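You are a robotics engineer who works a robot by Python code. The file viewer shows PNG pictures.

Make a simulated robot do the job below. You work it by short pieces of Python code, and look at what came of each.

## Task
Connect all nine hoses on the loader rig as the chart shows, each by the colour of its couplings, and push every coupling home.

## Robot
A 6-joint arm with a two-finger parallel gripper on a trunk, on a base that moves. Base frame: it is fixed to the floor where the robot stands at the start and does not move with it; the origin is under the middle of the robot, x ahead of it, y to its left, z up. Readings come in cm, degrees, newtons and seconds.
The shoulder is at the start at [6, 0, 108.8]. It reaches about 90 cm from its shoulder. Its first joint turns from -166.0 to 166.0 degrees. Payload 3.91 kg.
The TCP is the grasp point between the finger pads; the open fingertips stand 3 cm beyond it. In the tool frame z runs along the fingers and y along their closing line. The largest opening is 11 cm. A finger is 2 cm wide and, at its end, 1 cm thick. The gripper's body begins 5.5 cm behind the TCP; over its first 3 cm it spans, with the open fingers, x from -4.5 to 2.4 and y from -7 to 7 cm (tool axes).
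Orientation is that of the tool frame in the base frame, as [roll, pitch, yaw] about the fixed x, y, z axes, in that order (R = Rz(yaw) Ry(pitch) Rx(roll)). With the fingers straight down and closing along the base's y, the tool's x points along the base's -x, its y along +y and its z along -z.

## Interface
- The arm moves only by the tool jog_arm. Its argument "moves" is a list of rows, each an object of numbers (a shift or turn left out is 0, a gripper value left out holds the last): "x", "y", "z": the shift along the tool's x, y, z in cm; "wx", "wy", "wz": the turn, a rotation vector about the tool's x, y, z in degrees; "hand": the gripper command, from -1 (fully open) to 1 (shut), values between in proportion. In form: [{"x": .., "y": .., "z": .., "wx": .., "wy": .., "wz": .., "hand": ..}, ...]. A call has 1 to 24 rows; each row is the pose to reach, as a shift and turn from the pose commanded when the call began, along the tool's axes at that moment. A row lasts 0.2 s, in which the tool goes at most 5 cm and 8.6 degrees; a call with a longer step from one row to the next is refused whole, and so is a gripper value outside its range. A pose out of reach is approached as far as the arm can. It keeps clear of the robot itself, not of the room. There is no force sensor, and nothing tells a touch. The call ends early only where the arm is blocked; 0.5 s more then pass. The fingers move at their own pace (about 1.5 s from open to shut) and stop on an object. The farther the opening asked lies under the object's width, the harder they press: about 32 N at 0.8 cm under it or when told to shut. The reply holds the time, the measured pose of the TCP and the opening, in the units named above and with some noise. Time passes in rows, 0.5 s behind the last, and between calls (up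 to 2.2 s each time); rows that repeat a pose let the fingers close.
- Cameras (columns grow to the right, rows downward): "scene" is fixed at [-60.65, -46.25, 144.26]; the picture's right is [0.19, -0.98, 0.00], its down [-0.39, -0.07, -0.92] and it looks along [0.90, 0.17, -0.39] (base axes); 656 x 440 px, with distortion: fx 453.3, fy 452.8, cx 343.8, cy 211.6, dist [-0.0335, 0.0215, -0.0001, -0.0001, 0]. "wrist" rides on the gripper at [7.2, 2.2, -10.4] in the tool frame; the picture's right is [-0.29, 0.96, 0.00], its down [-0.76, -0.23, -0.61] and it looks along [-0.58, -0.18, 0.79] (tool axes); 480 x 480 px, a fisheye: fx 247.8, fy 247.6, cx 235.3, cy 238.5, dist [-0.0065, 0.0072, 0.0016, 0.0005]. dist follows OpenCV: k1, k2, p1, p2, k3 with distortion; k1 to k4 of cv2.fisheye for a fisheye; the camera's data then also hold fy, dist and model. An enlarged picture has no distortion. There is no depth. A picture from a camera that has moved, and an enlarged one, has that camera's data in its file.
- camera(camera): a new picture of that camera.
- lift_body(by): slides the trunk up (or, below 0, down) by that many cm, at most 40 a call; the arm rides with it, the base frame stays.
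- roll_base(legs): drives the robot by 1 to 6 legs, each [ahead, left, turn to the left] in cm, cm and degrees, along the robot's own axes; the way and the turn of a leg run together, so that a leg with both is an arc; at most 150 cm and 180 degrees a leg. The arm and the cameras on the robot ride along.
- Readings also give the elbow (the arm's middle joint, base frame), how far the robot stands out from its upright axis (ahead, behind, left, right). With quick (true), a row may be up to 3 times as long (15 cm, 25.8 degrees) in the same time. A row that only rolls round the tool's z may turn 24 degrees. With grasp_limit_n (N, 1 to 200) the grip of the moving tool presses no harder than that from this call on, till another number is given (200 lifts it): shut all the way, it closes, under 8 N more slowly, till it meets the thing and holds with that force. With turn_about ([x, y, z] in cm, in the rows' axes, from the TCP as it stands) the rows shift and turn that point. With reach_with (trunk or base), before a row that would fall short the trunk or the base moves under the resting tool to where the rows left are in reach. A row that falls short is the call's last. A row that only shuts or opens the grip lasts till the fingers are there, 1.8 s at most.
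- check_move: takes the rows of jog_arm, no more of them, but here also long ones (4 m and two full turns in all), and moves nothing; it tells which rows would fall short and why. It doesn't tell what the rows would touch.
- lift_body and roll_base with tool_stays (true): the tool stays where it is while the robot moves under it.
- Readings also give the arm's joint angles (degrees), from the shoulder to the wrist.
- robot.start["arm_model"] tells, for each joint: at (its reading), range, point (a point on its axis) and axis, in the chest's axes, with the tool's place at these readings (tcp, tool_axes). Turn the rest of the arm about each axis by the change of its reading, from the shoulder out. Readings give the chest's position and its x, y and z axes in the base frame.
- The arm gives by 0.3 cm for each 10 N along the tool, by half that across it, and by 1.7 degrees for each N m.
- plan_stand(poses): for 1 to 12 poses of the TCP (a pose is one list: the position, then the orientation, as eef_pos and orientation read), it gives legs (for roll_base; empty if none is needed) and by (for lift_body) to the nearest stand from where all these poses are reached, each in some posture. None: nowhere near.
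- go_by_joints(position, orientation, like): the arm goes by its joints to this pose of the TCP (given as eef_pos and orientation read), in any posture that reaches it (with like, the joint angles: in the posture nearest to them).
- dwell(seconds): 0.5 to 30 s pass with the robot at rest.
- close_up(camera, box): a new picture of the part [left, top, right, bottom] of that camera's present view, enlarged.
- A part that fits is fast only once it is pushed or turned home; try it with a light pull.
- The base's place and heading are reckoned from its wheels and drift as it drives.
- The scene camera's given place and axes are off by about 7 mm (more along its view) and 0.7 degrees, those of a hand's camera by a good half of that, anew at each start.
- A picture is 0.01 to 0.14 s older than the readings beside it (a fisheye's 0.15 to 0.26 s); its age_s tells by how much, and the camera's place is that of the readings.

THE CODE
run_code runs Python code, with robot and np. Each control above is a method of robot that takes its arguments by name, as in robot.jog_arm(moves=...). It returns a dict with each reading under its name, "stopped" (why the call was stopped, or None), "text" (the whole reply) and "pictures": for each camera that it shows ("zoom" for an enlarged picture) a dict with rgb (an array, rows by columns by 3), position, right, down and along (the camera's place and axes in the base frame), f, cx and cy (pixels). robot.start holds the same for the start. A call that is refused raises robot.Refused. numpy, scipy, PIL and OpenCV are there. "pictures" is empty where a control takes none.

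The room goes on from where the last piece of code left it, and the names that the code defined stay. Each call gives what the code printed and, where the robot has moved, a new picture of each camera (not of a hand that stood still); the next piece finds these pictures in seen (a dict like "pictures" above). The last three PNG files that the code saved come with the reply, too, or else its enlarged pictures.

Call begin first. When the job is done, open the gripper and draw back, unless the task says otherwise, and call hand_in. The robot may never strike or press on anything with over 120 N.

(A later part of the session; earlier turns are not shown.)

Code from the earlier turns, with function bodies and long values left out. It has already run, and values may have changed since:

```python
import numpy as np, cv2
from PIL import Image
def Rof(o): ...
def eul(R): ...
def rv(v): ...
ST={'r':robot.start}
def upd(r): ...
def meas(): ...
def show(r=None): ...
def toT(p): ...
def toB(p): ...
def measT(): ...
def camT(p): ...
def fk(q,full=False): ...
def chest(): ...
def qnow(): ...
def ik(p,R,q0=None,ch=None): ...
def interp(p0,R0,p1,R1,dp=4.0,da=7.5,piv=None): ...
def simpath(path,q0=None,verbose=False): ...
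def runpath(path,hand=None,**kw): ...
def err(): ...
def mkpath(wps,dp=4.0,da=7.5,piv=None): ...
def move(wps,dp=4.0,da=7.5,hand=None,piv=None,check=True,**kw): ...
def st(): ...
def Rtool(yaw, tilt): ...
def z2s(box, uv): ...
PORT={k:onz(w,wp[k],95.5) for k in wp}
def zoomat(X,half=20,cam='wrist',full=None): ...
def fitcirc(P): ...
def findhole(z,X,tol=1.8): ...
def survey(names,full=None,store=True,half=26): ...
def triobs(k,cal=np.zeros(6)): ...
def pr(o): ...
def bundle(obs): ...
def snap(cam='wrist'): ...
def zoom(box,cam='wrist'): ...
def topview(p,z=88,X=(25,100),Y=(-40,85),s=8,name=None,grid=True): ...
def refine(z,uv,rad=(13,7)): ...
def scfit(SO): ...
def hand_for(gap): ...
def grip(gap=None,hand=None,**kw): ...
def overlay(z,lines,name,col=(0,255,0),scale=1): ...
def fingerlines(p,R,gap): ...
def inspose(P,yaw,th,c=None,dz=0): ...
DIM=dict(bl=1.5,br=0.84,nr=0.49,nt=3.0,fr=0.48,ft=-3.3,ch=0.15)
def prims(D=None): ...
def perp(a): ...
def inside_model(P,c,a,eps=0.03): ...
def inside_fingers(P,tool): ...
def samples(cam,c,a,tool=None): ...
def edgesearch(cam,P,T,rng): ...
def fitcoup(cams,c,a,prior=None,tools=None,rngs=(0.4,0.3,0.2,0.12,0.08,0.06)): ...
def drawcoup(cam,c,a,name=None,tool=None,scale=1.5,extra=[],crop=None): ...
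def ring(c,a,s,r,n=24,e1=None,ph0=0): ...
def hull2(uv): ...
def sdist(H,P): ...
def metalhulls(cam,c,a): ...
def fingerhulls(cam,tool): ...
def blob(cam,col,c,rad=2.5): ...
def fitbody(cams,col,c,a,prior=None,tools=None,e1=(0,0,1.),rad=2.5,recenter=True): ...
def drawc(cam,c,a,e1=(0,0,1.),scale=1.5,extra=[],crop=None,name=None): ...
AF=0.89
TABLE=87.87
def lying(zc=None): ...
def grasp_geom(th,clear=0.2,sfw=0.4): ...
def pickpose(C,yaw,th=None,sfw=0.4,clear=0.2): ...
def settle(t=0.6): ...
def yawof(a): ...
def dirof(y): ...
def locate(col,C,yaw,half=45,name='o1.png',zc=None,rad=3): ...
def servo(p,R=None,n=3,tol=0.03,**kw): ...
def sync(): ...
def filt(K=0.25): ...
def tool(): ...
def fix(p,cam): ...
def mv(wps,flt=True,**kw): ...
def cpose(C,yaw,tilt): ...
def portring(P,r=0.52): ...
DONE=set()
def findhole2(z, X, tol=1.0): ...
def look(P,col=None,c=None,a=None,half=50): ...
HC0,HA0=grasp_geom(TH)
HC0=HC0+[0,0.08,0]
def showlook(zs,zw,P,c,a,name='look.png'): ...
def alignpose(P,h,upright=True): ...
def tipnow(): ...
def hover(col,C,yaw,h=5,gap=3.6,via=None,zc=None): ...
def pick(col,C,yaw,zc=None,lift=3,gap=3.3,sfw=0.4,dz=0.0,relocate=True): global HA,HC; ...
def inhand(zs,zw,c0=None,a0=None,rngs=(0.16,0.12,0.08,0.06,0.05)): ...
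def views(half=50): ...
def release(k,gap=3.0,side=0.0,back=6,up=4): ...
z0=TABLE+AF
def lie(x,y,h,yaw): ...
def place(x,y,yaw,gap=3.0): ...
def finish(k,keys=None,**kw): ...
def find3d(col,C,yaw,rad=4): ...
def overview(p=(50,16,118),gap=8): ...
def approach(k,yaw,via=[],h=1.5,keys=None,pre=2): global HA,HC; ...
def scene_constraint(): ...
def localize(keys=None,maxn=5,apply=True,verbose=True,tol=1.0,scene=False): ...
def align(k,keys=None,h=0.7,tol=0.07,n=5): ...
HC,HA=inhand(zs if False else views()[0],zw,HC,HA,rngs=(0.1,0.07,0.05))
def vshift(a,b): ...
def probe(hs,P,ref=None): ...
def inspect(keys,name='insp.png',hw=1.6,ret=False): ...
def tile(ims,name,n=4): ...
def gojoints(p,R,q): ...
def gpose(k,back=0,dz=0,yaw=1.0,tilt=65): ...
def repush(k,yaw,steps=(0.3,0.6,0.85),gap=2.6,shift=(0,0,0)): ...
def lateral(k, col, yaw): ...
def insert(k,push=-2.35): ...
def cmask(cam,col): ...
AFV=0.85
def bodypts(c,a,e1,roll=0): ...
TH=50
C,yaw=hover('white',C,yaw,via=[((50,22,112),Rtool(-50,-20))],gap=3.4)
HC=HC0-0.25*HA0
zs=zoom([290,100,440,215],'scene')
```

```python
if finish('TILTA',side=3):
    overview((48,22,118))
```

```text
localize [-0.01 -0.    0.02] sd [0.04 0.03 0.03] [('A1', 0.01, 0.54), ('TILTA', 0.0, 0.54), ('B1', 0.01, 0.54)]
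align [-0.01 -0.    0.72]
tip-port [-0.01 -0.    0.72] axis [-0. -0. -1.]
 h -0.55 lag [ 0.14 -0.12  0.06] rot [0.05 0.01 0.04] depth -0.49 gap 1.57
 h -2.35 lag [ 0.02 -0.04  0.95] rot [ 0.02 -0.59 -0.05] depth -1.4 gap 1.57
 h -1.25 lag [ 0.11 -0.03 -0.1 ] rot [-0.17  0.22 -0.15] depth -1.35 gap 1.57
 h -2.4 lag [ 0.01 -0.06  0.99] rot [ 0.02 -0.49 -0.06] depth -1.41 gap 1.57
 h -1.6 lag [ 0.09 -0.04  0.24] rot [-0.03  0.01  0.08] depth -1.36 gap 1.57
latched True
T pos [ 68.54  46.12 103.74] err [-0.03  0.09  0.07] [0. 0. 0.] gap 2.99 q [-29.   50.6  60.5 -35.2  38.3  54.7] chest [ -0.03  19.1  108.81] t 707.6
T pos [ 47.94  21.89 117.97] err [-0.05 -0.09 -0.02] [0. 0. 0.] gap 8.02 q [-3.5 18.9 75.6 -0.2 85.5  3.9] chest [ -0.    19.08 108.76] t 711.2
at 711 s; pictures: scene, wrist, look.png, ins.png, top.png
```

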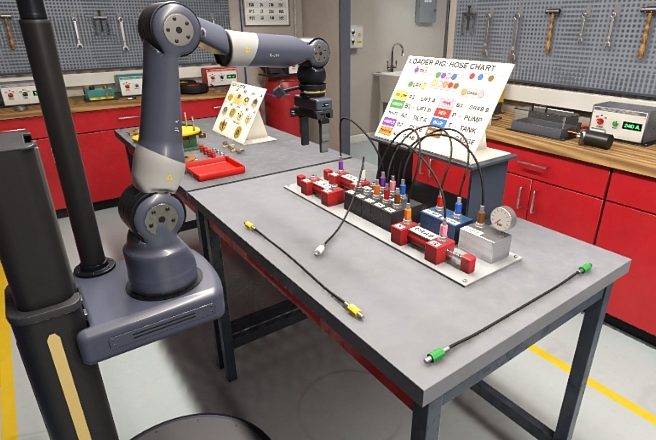

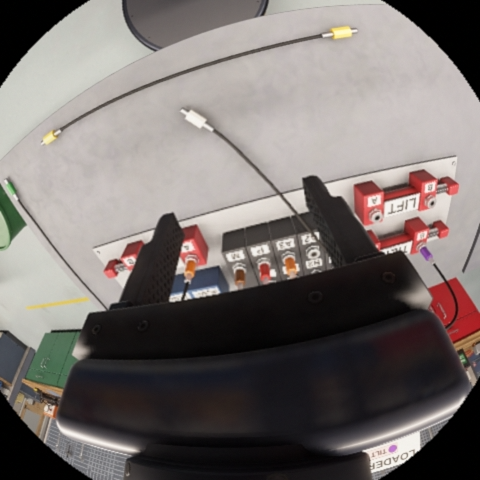

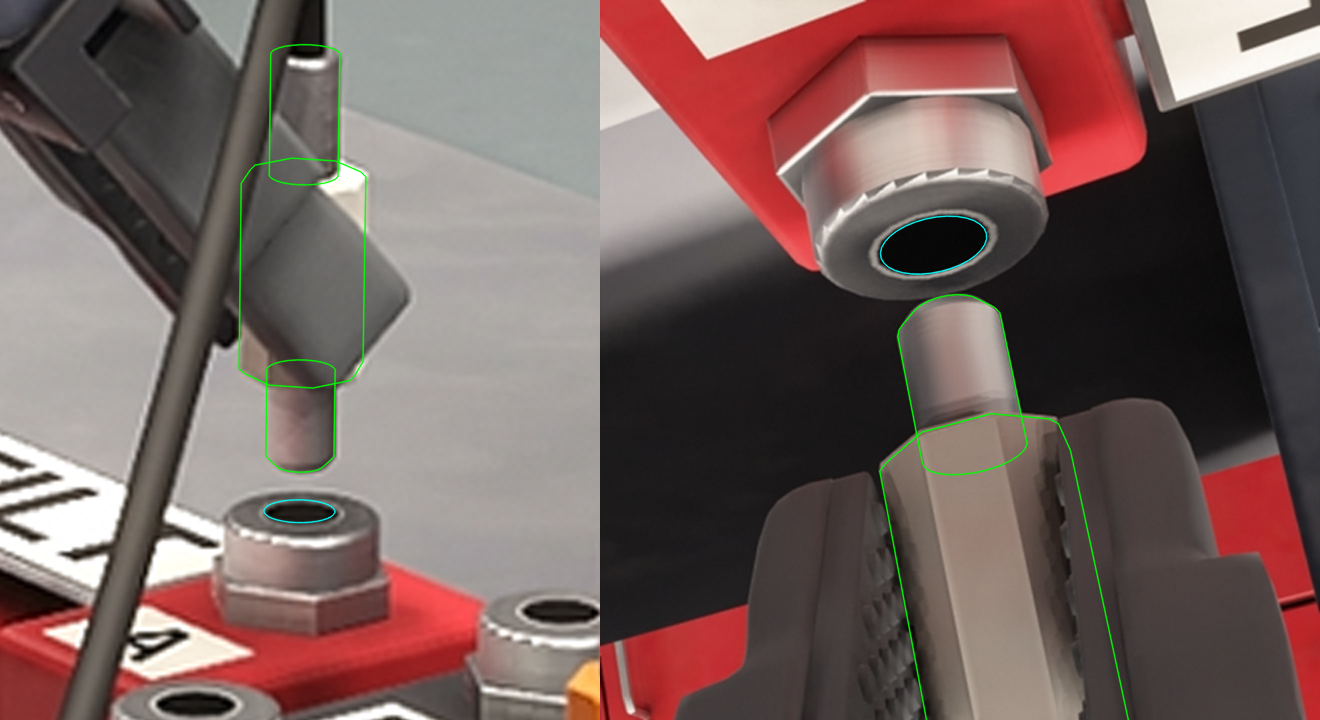

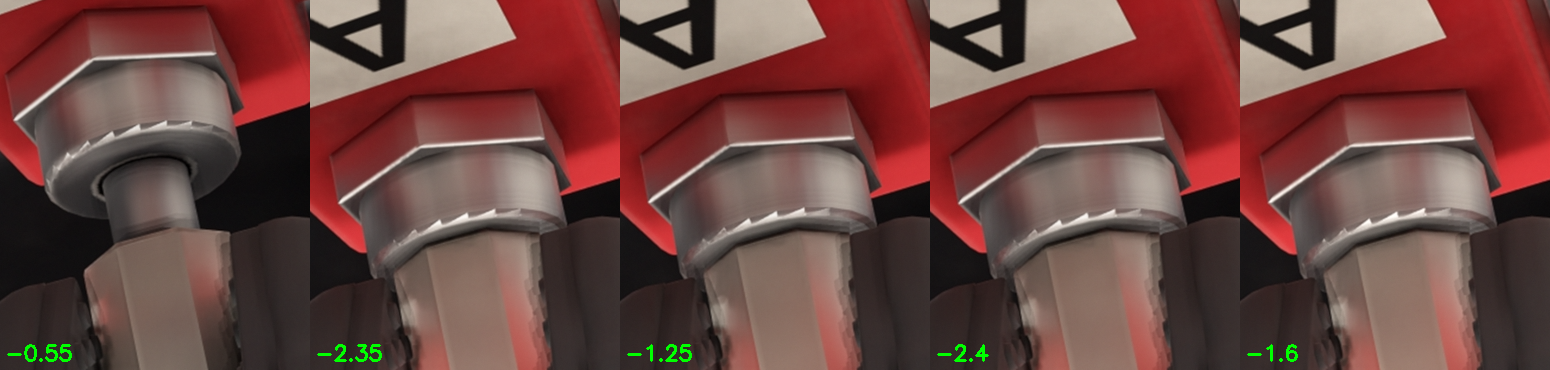

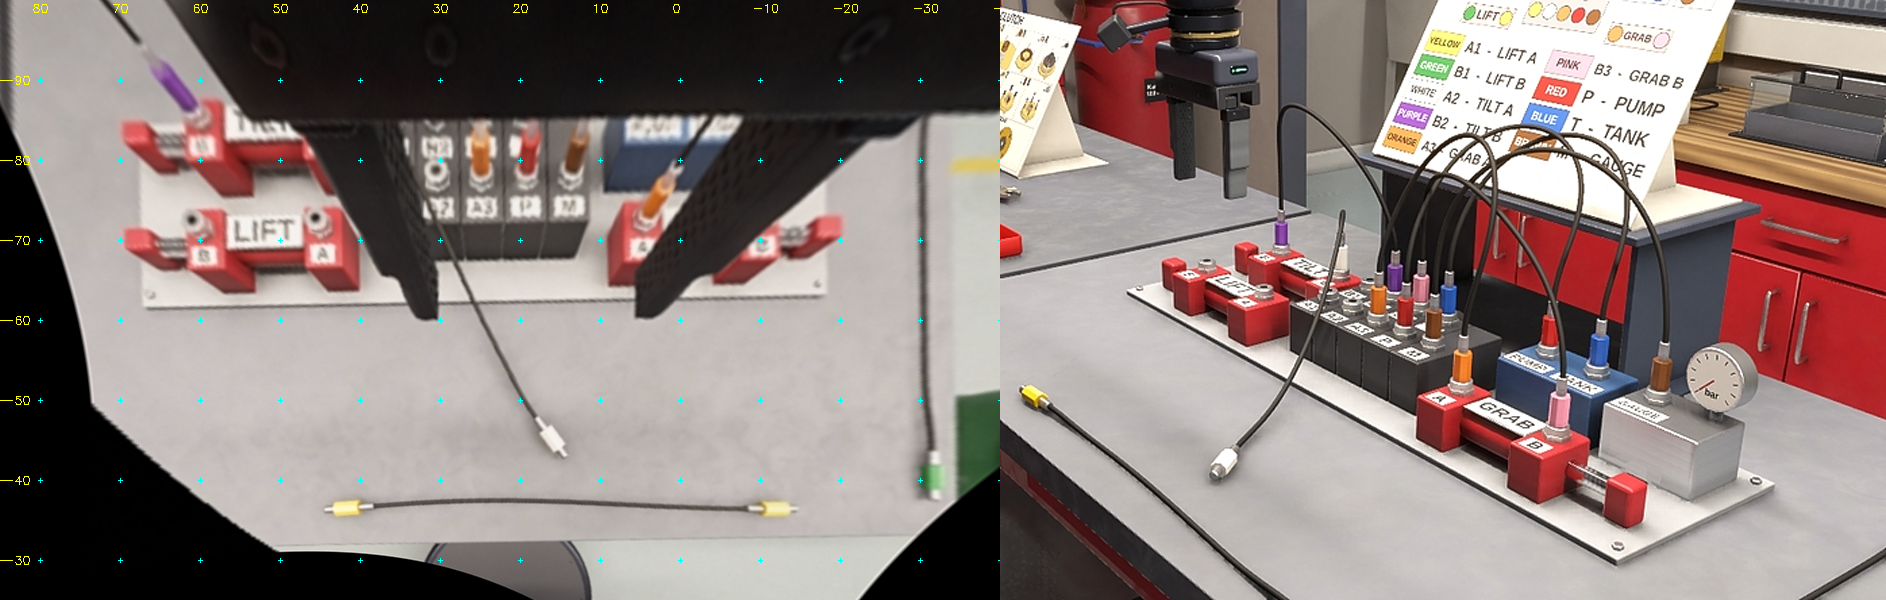

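```python
print(PORT); print(DONE); print(TH,HC,HA,HC0,HA0)
st()
```

```text
{'A1': array([71.53, 33.98, 96.4 ]), 'A2': array([71.61, 29.38, 96.4 ]), 'A3': array([71.7 , 24.78, 96.4 ]), 'P': array([71.78, 20.18, 96.4 ]), 'M': array([71.87, 15.58, 96.4 ]), 'B1': array([77.93, 34.1 , 96.4 ]), 'B2': array([78.01, 29.5 , 96.4 ]), 'B3': array([78.1, 24.9, 96.4]), 'T': array([78.18, 20.3 , 96.4 ]), 'LIFTA': array([67.77, 42.21, 95.2 ]), 'LIFTB': array([67.53, 55.21, 95.2 ]), 'TILTA': array([79.77, 42.43, 95.2 ]), 'TILTB': array([79.53, 55.43, 95.2 ]), 'GRABA': array([68.42,  7.22, 95.2 ]), 'GRABB': array([68.66, -5.78, 95.2 ]), 'PUMP': array([80.43,  6.69, 96.4 ]), 'TANK': array([80.56,  0.09, 96.4 ]), 'GAUGE': array([80.75, -7.68, 96.4 ])}
{'B2', 'A3', 'PUMP', 'T', 'B3', 'GAUGE', 'GRABB', 'TILTB', 'TANK', 'TILTA', 'M', 'GRABA', 'P'}
50 [-0.46  0.11  2.57] [0.65 0.   0.76] [-0.29  0.08  2.77] [0.64 0.   0.77]
T pos [ 47.94  21.89 117.97] err [-0.05 -0.09 -0.02] [0. 0. 0.] gap 8.02 q [-3.5 18.9 75.6 -0.2 85.5  3.9] chest [ -0.    19.08 108.76] t 711.2
at 711 s; pictures: none, as the robot has not moved
```

```python
overview((48,22,118))
```

```text
T pos [ 48.24  22.08 118.11] err [0.23 0.11 0.1 ] [0. 0. 0.] gap 8.02 q [-3.2 19.1 75.3  0.4 85.7  3.6] chest [ -0.    19.08 108.76] t 712.3
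at 712 s; pictures: scene, wrist, top.png
```

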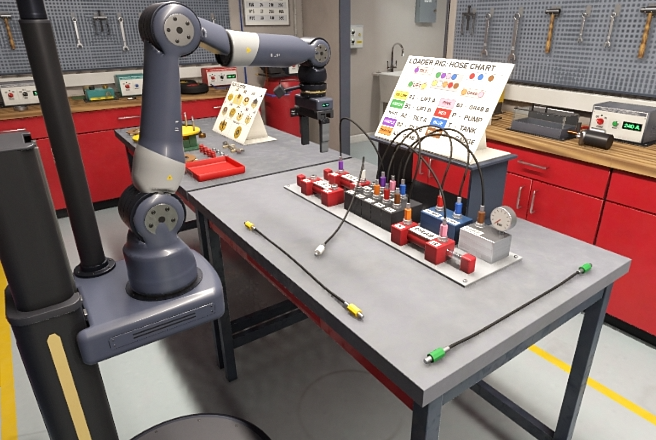

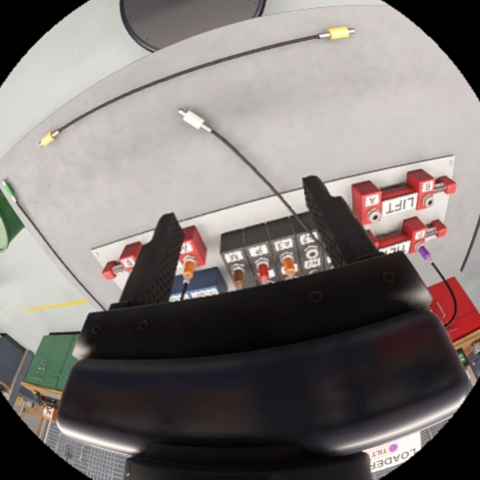

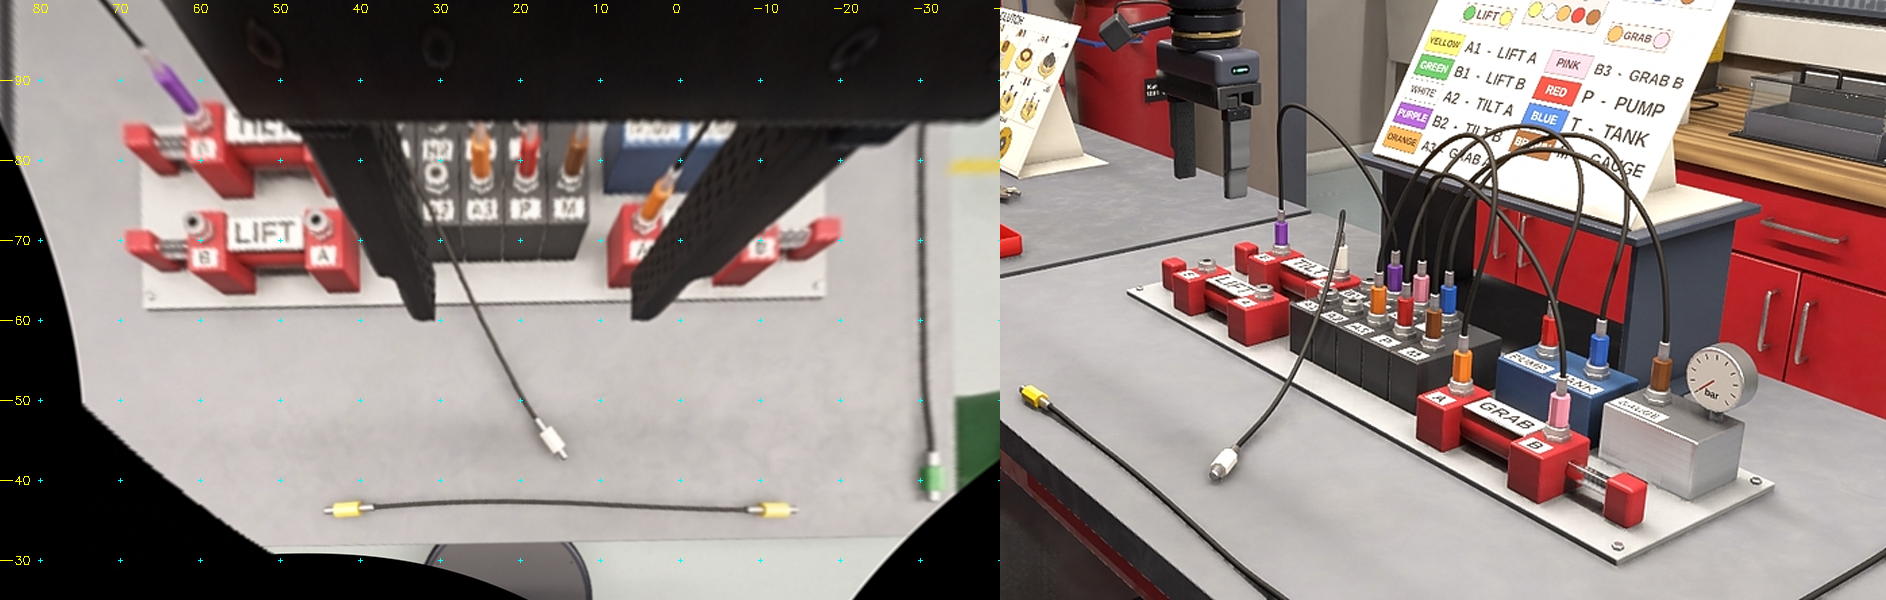

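```python
print(COL.keys() if 'COL' in globals() else '')
C,yaw=hover('white',(45.3,16,z0),-143,via=[((44,16,110),Rtool(25,-20))],gap=3.3)
```

```text
sim 0.0 6.0 [ -7.53  62.04  69.46 -21.84  94.33 -21.29] [ -8.04  20.11  67.75 -22.61  87.01 -25.82] [  0.64  62.04  82.16  -0.48 105.29  -2.43]
T pos [47.96 17.76 95.55] err [ 0.23  0.   -0.16] [0. 0. 0.] gap 3.28 q [ -7.9  58.3  66.9 -21.9 100.5 -23.1] chest [  0.06  19.1  108.76] t 716.5
white at [44.66 15.94 88.76] yaw -143.0 [0.005]
at 716 s; pictures: scene, wrist, o1.png
```

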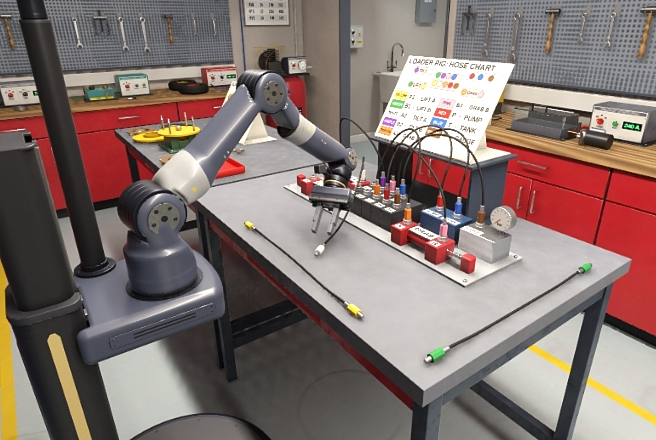

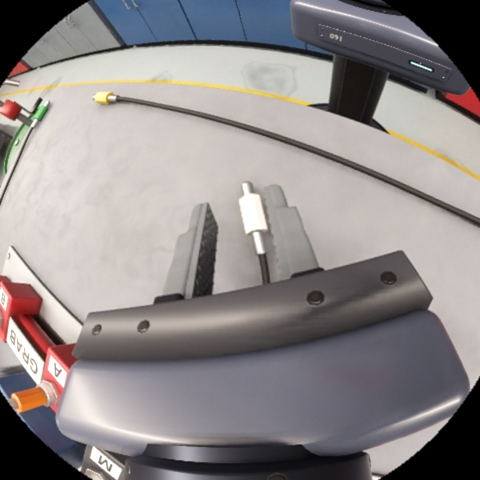

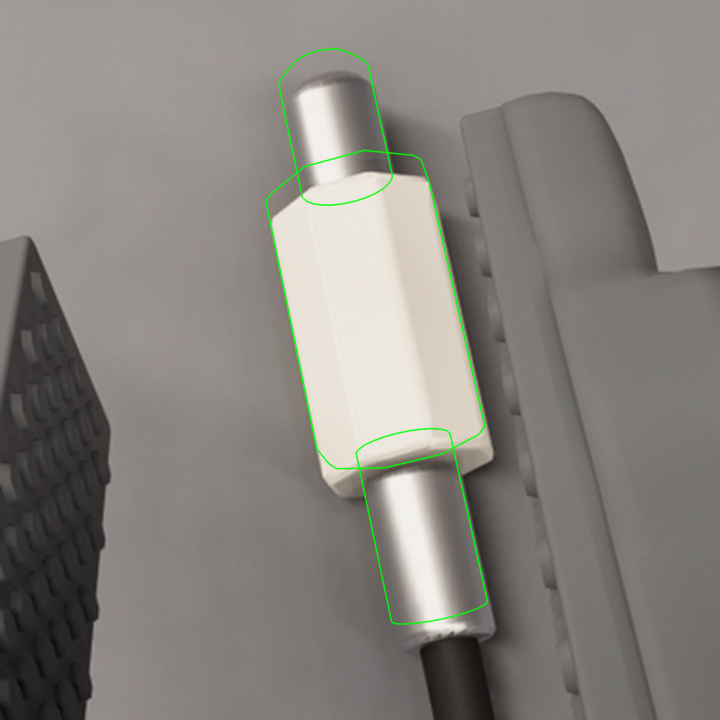

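```python
print(DIM,AF,TABLE)
zw=zoomat(C,45); zs=zoomat(C,37,'scene')
c0=C-dirof(yaw)*0.3
def pr(c,a): return np.r_[(c[2]-(TABLE+AF+0.1))/0.15, a[2]/0.15]
c,a,q=fitcoup([zw],c0,dirof(yaw),prior=pr,tools=[tool()],rngs=(0.2,0.16,0.12,0.08,0.06))
print(c,a,yawof(a),q)
i1=drawc(zs,c,a,scale=4,crop=720);i2=drawc(zw,c,a)
Image.fromarray(np.hstack([i1,i2])).save('o1.png')
```

```text
{'bl': 1.48, 'br': 0.84, 'nr': 0.5, 'nt': 2.92, 'fr': 0.5, 'ft': -3.28, 'ch': 0.15} 0.89 87.87
[44.9  16.16 88.87] [-0.79 -0.6  -0.1 ] -142.67654306283882 [(39, 65)]
at 716 s; pictures: o1.png
```

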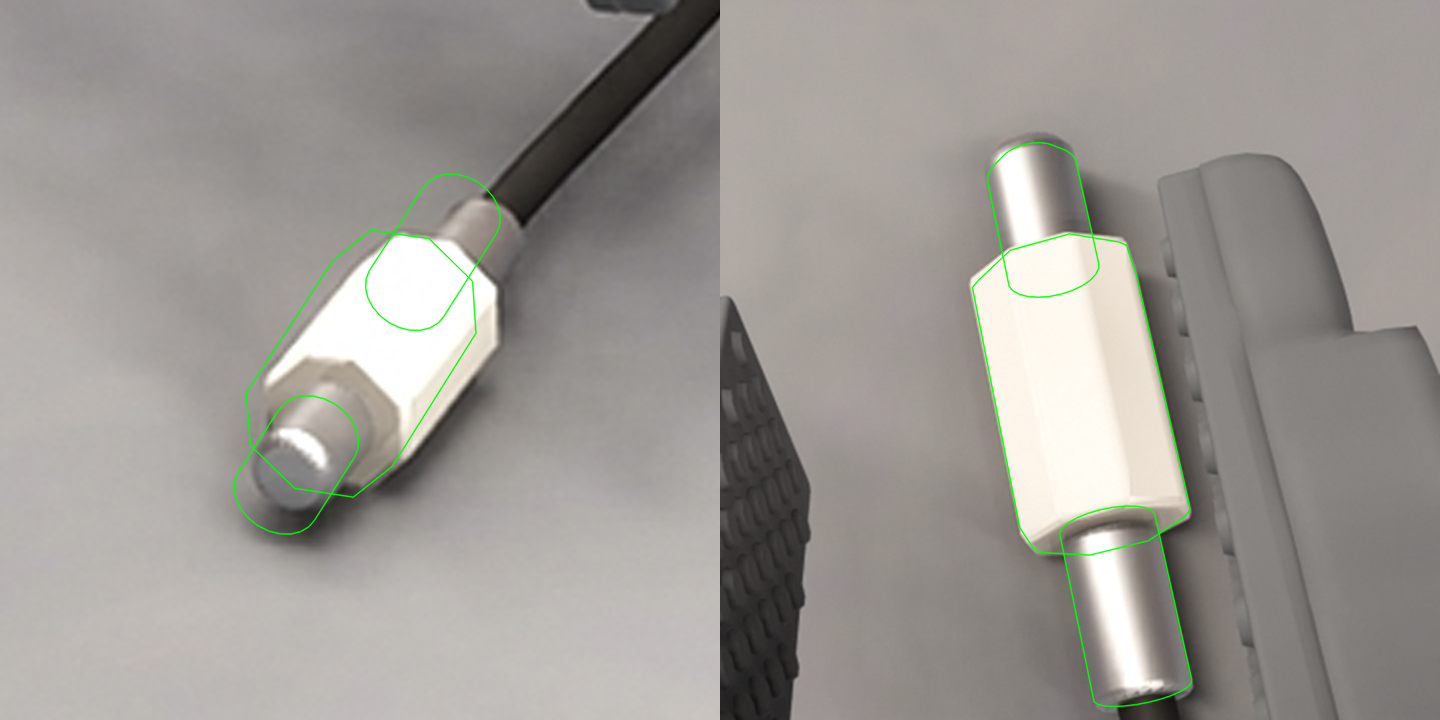

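```python
pick('white',np.array([44.88,16.12,z0]),-142.8,gap=3.1,relocate=False)
```

```text
T pos [46.5  17.17 90.96] err [ 0.06 -0.09  0.15] [0. 0. 0.] gap 3.08 q [ -7.6  61.5  70.4 -21.9  93.8 -21.3] chest [  0.06  19.1  108.76] t 718.8
gap 1.57
T pos [46.63 17.06 93.93] err [ 0.14 -0.15  0.09] [0. 0. 0.] gap 1.57 q [ -7.6  58.1  70.8 -22.   96.6 -22.4] chest [  0.05  19.1  108.76] t 720.9
at 721 s; pictures: scene, wrist, pick.png
```

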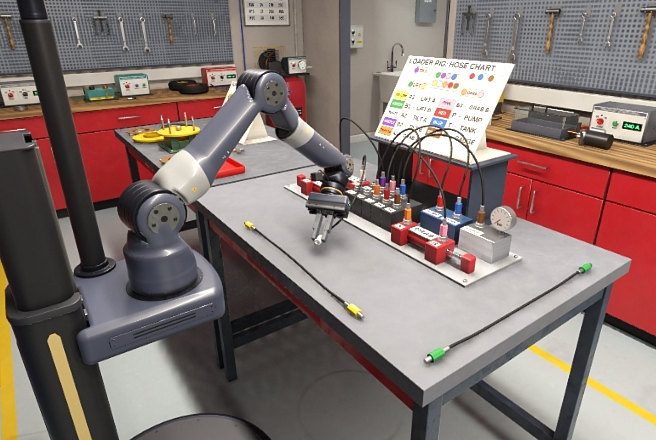

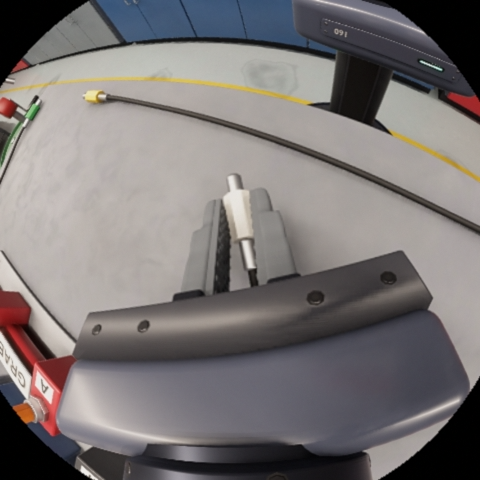

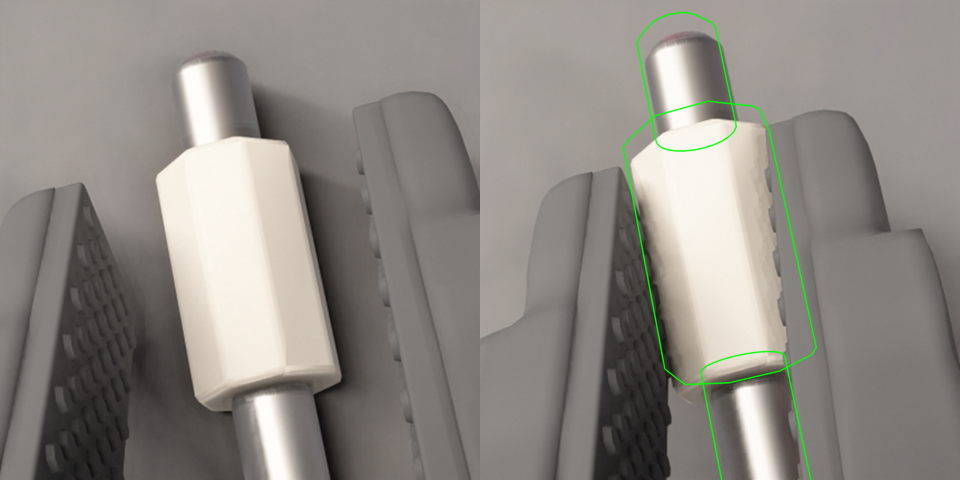

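```python
HC=HC0-0.25*HA0
mv([cpose((47,18,100),37,-25),cpose((52,23,104),15,15),cpose((60,30,105),-10,40)],dp=2.5,da=6); settle(); st()
zs=zoom([250,80,550,300],'scene')
```

```text
T pos [ 58.35  30.29 106.58] err [ 0.24  0.01 -0.08] [ 0.09  0.09 -0.04] gap 1.57 q [-18.4  27.9  93.1 -39.6  28.8  58.9] chest [  0.01  19.11 108.76] t 725.9
at 726 s; pictures: scene, wrist, 1773_zoom.png
```

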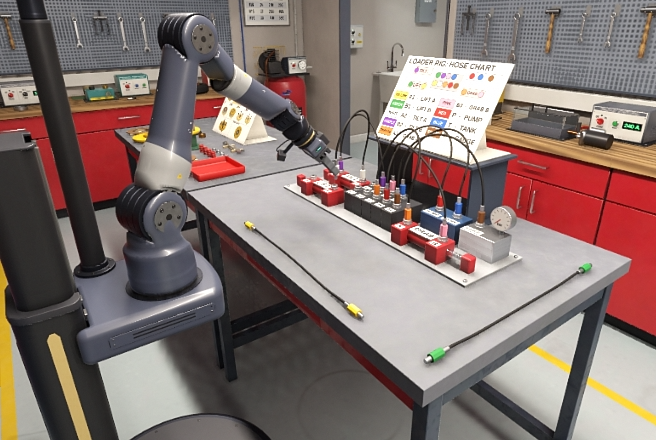

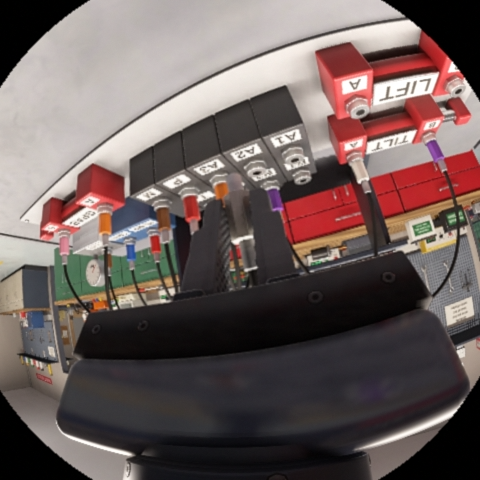

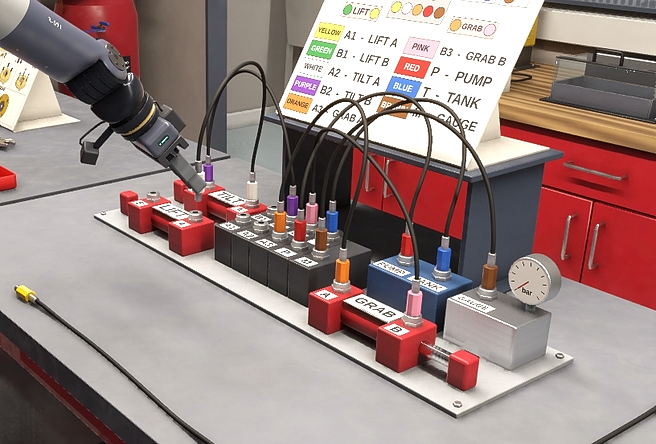

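```python
zs,zw=approach('A2',-10)
```

```text
sim 0.0 6.6 [-13.73  49.01  73.49 -38.64  25.03  54.95] [-17.02  31.99  72.11 -38.64  25.03  48.35] [-13.73  49.01  87.82 -32.34  30.78  55.74]
localize [-0.02 -0.16 -0.01] sd [0.09 0.02 0.06] [('A1', 0.01, 0.54), ('A2', 0.0, 0.55), ('B1', 0.02, 0.54)]
T pos [ 69.71  29.32 102.37] err [ 0.08 -0.09 -0.09] [0. 0. 0.] gap 1.57 q [-13.5  45.6  72.1 -33.1  28.9  48.3] chest [ -0.04  19.09 108.68] t 728.3
inhand [-0.19  0.01 -0.12] pitch 49.3 side 0.2 [(35, 51), (36, 49)]
tip-port [ 0.04 -0.25  1.41] axis [-0.01  0.   -1.  ]
at 728 s; pictures: scene, wrist, look.png
```

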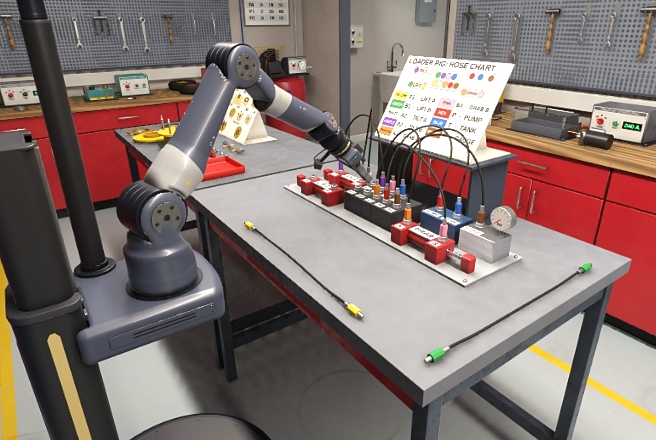

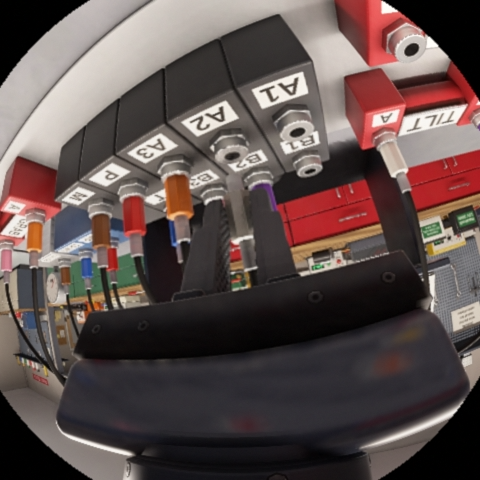

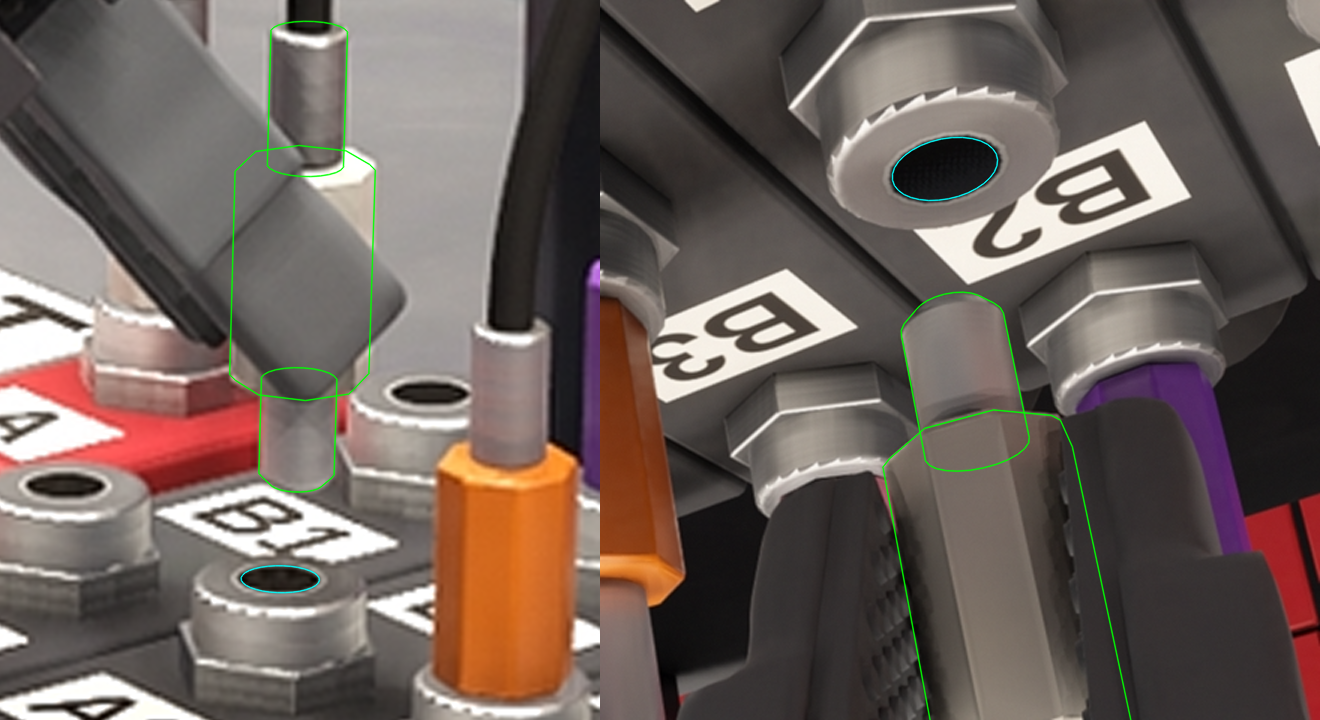

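```python
finish('A2',gap=2.7,back=7,up=3)
```

```text
scene [ 0.03 -0.07] 29 36
localize [0.12 0.09 0.01] sd [0.03 0.02 0.03] [('A1', 0.01, 0.54), ('A2', 0.01, 0.55), ('B1', 0.03, 0.53)]
align [0.11 0.08 0.71]
  scene [-0.05 -0.08] 29 36
localize [-0.03  0.03  0.11] sd [0.03 0.02 0.03] [('A1', 0.02, 0.53), ('A2', 0.01, 0.54), ('B1', 0.03, 0.53)]
align [-0.03  0.03  0.81]
tip-port [-0.03  0.03  0.81] axis [-0.  0. -1.]
 h -0.55 lag [0.02 0.01 0.05] rot [ 0.03 -0.22 -0.57] depth -0.5 gap 1.57
 h -2.35 lag [-0.07  0.18  0.91] rot [-0.04 -1.02 -0.5 ] depth -1.44 gap 1.57
 h -1.25 lag [ 0.03  0.17 -0.13] rot [-0.08 -0.41 -0.44] depth -1.38 gap 1.57
 h -2.4 lag [-0.07  0.17  0.97] rot [ 0.01 -1.13 -0.64] depth -1.43 gap 1.57
 h -1.6 lag [0.04 0.17 0.21] rot [ 0.01 -0.32 -0.67] depth -1.39 gap 1.57
latched True
T pos [ 59.16  31.67 103.86] err [-0.12  0.12 -0.02] [0. 0. 0.] gap 2.65 q [-19.9  32.3  92.8 -48.6  26.4  69.4] chest [ -0.06  19.04 108.87] t 742.5
at 743 s; pictures: scene, wrist, look.png, ins.png
```

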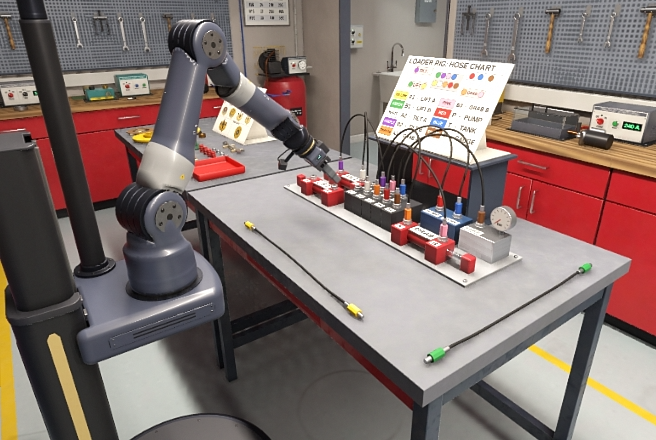

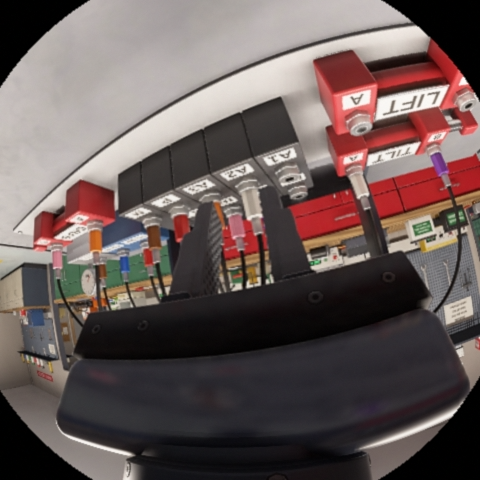

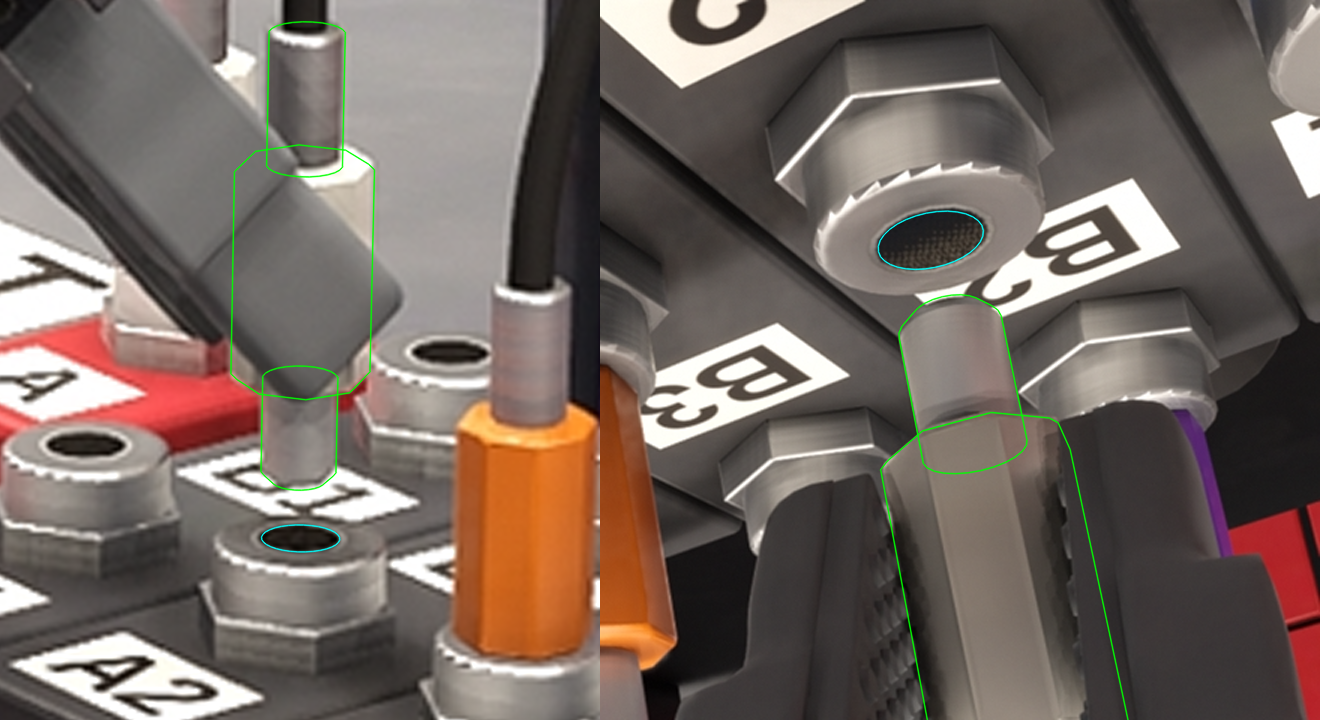

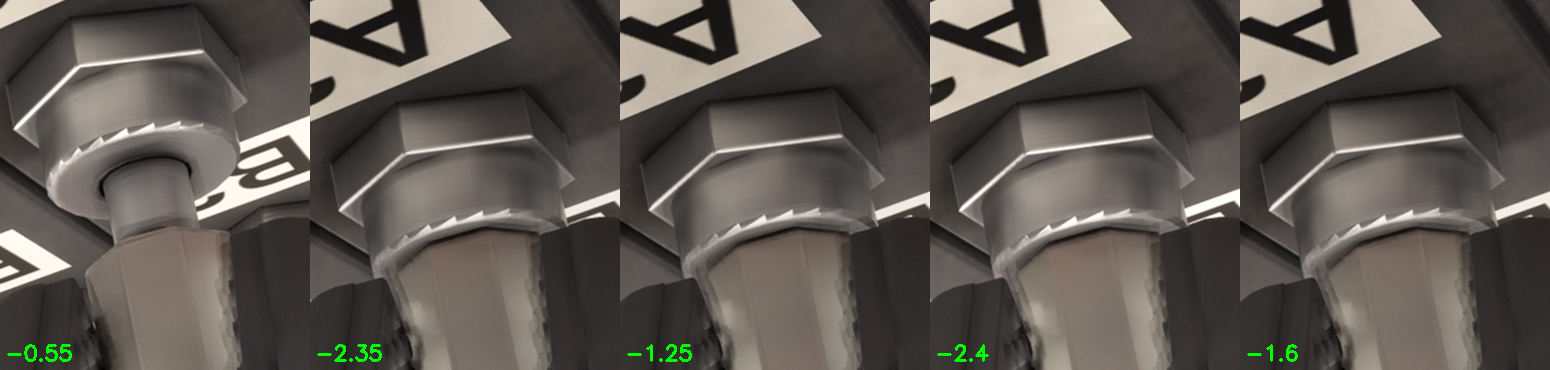

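```python
mv([((52,28,110),Rtool(-5,20))],dp=2.5)
overview((44,-8,118))
zs=zoom([300,90,440,230],'scene'); Image.fromarray(zs['rgb']).save('s.png')
```

```text
T pos [ 43.7   -7.73 118.36] err [-0.23  0.2   0.27] [-0.  -0.1 -0. ] gap 8.03 q [ 35.9  25.2  66.9   0.   87.8 -35.1] chest [ -0.02  18.93 108.85] t 747.6
at 748 s; pictures: scene, wrist, top.png, s.png
```

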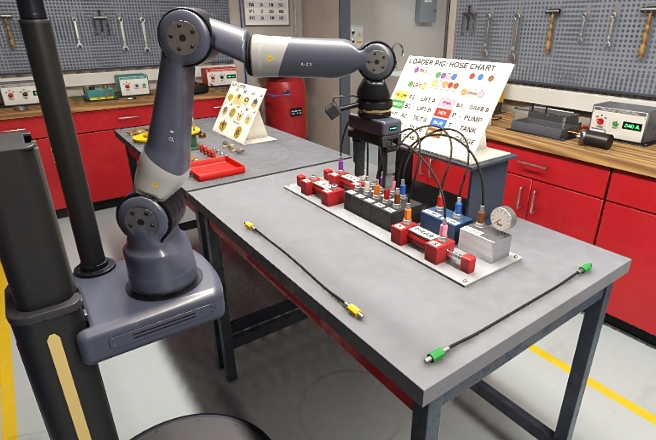

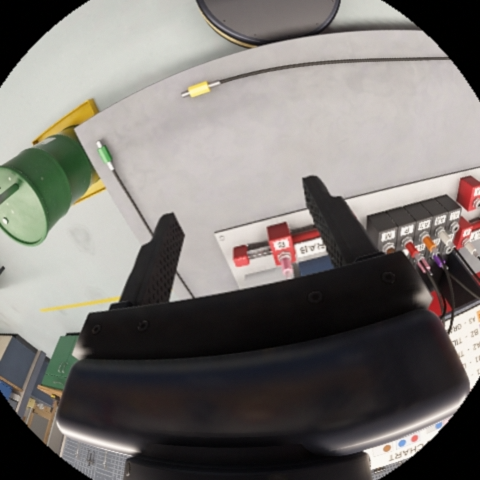

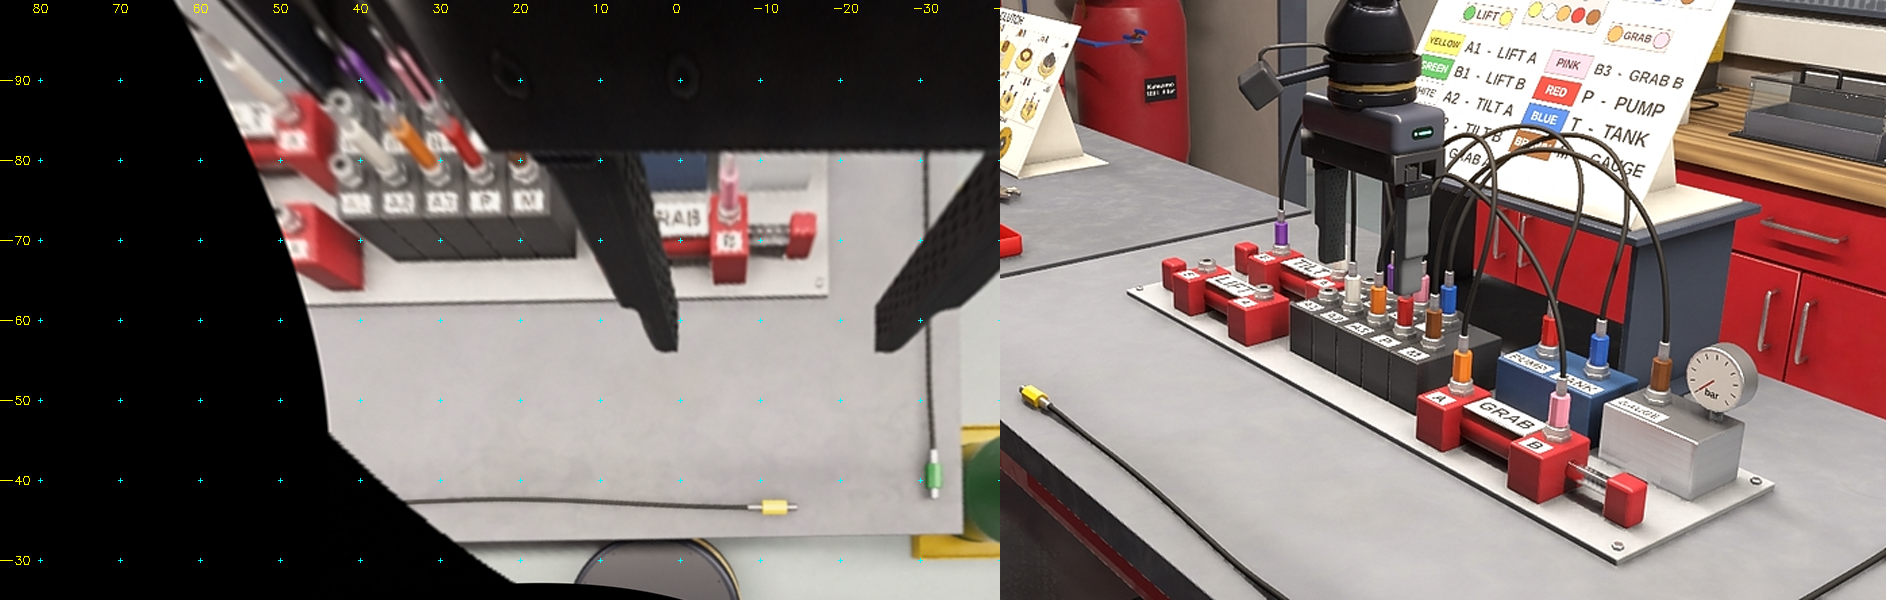

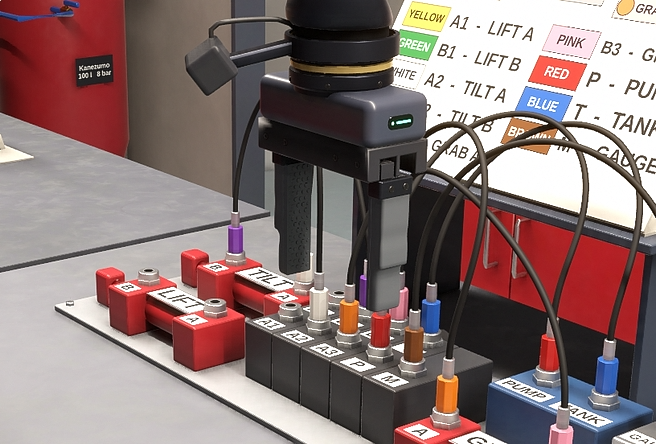

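```python
for th in (50,40,30,20):
    p,R=pickpose((40.4,-31.8,z0),180,th=th)
    w,j,qs=simpath(mkpath([(p+[0,0,15],R),(p,R)])); print(th,w,j,qs[-1])
TH=20
HC0,HA0=grasp_geom(TH); print(HC0,HA0)
```

```text
50 5.050818710296204 10.218423041245622 [ 44.64  91.34   4.74 -37.46 115.   -52.02]
40 2.965381932861523 11.167966110393511 [ 46.31  90.64   2.   -30.38 113.58 -51.77]
30 0.8761436187530166 12.27833222513409 [ 48.26  82.34  15.73 -22.24 102.14 -48.53]
20 6.395735070839806e-10 13.44625910725074 [ 50.41  74.76  28.72 -15.16  89.66 -48.02]
[0.38 0.   2.77] [0.94 0.   0.34]
at 748 s; pictures: none, as the robot has not moved
```

```python
HC0=HC0+[0,0.08,0]
print(grasp_geom(50))
C,yaw=hover('green',(40.4,-31.8,z0),180,via=[((41,-28,110),Rtool(0,-10))],gap=3.6)
```

```text
(array([-0.29,  0.  ,  2.77]), array([0.64, 0.  , 0.77]))
sim 0.0 7.4 [ 50.41  74.76  28.72 -15.16  89.66 -48.02] [ 38.9   29.21  22.43 -15.5   88.17 -51.38] [ 51.1   74.76  63.88  -1.16 101.87 -38.07]
T pos [ 42.67 -32.29  96.4 ] err [-0.03 -0.37  0.12] [0. 0. 0.] gap 3.55 q [ 50.1  73.5  22.1 -14.9  97.1 -49.6] chest [  0.03  18.88 108.85] t 751.7
green at [ 40.36 -31.08  88.76] yaw -179.1 [0.005]
at 752 s; pictures: scene, wrist, o1.png
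```

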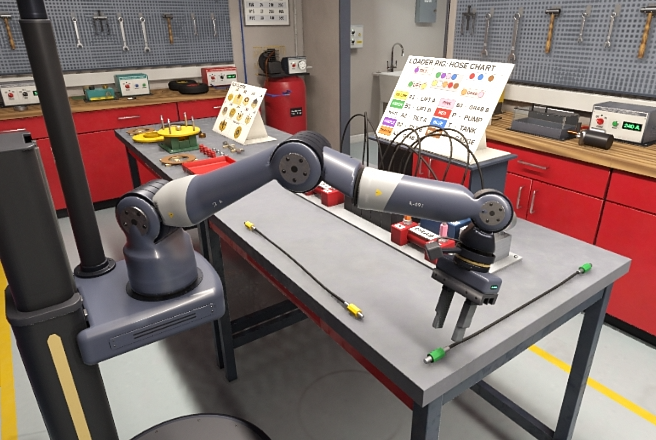

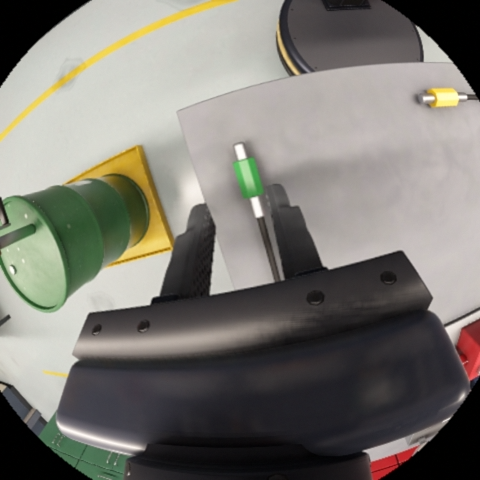

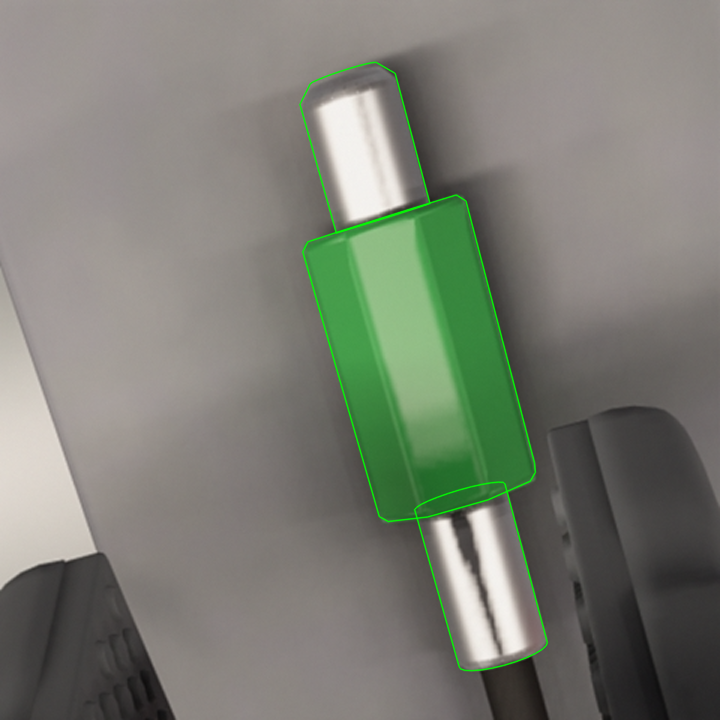

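```python
pick('green',C,yaw,gap=3.3)
```

```text
green at [ 40.36 -31.34  88.76] yaw -178.8 [0.011]
T pos [ 41.58 -31.15  91.33] err [-0.06  0.13  0.07] [0. 0. 0.] gap 3.27 q [ 49.9  73.2  31.9 -15.6  87.8 -48.4] chest [  0.04  18.87 108.85] t 754.1
gap 1.6
T pos [ 41.41 -31.07  94.15] err [-0.17  0.15 -0.08] [0. 0. 0.] gap 1.6 q [ 49.9  70.7  31.9 -15.6  90.2 -49. ] chest [  0.03  18.89 108.85] t 756.2
at 756 s; pictures: scene, wrist, pick.png
```

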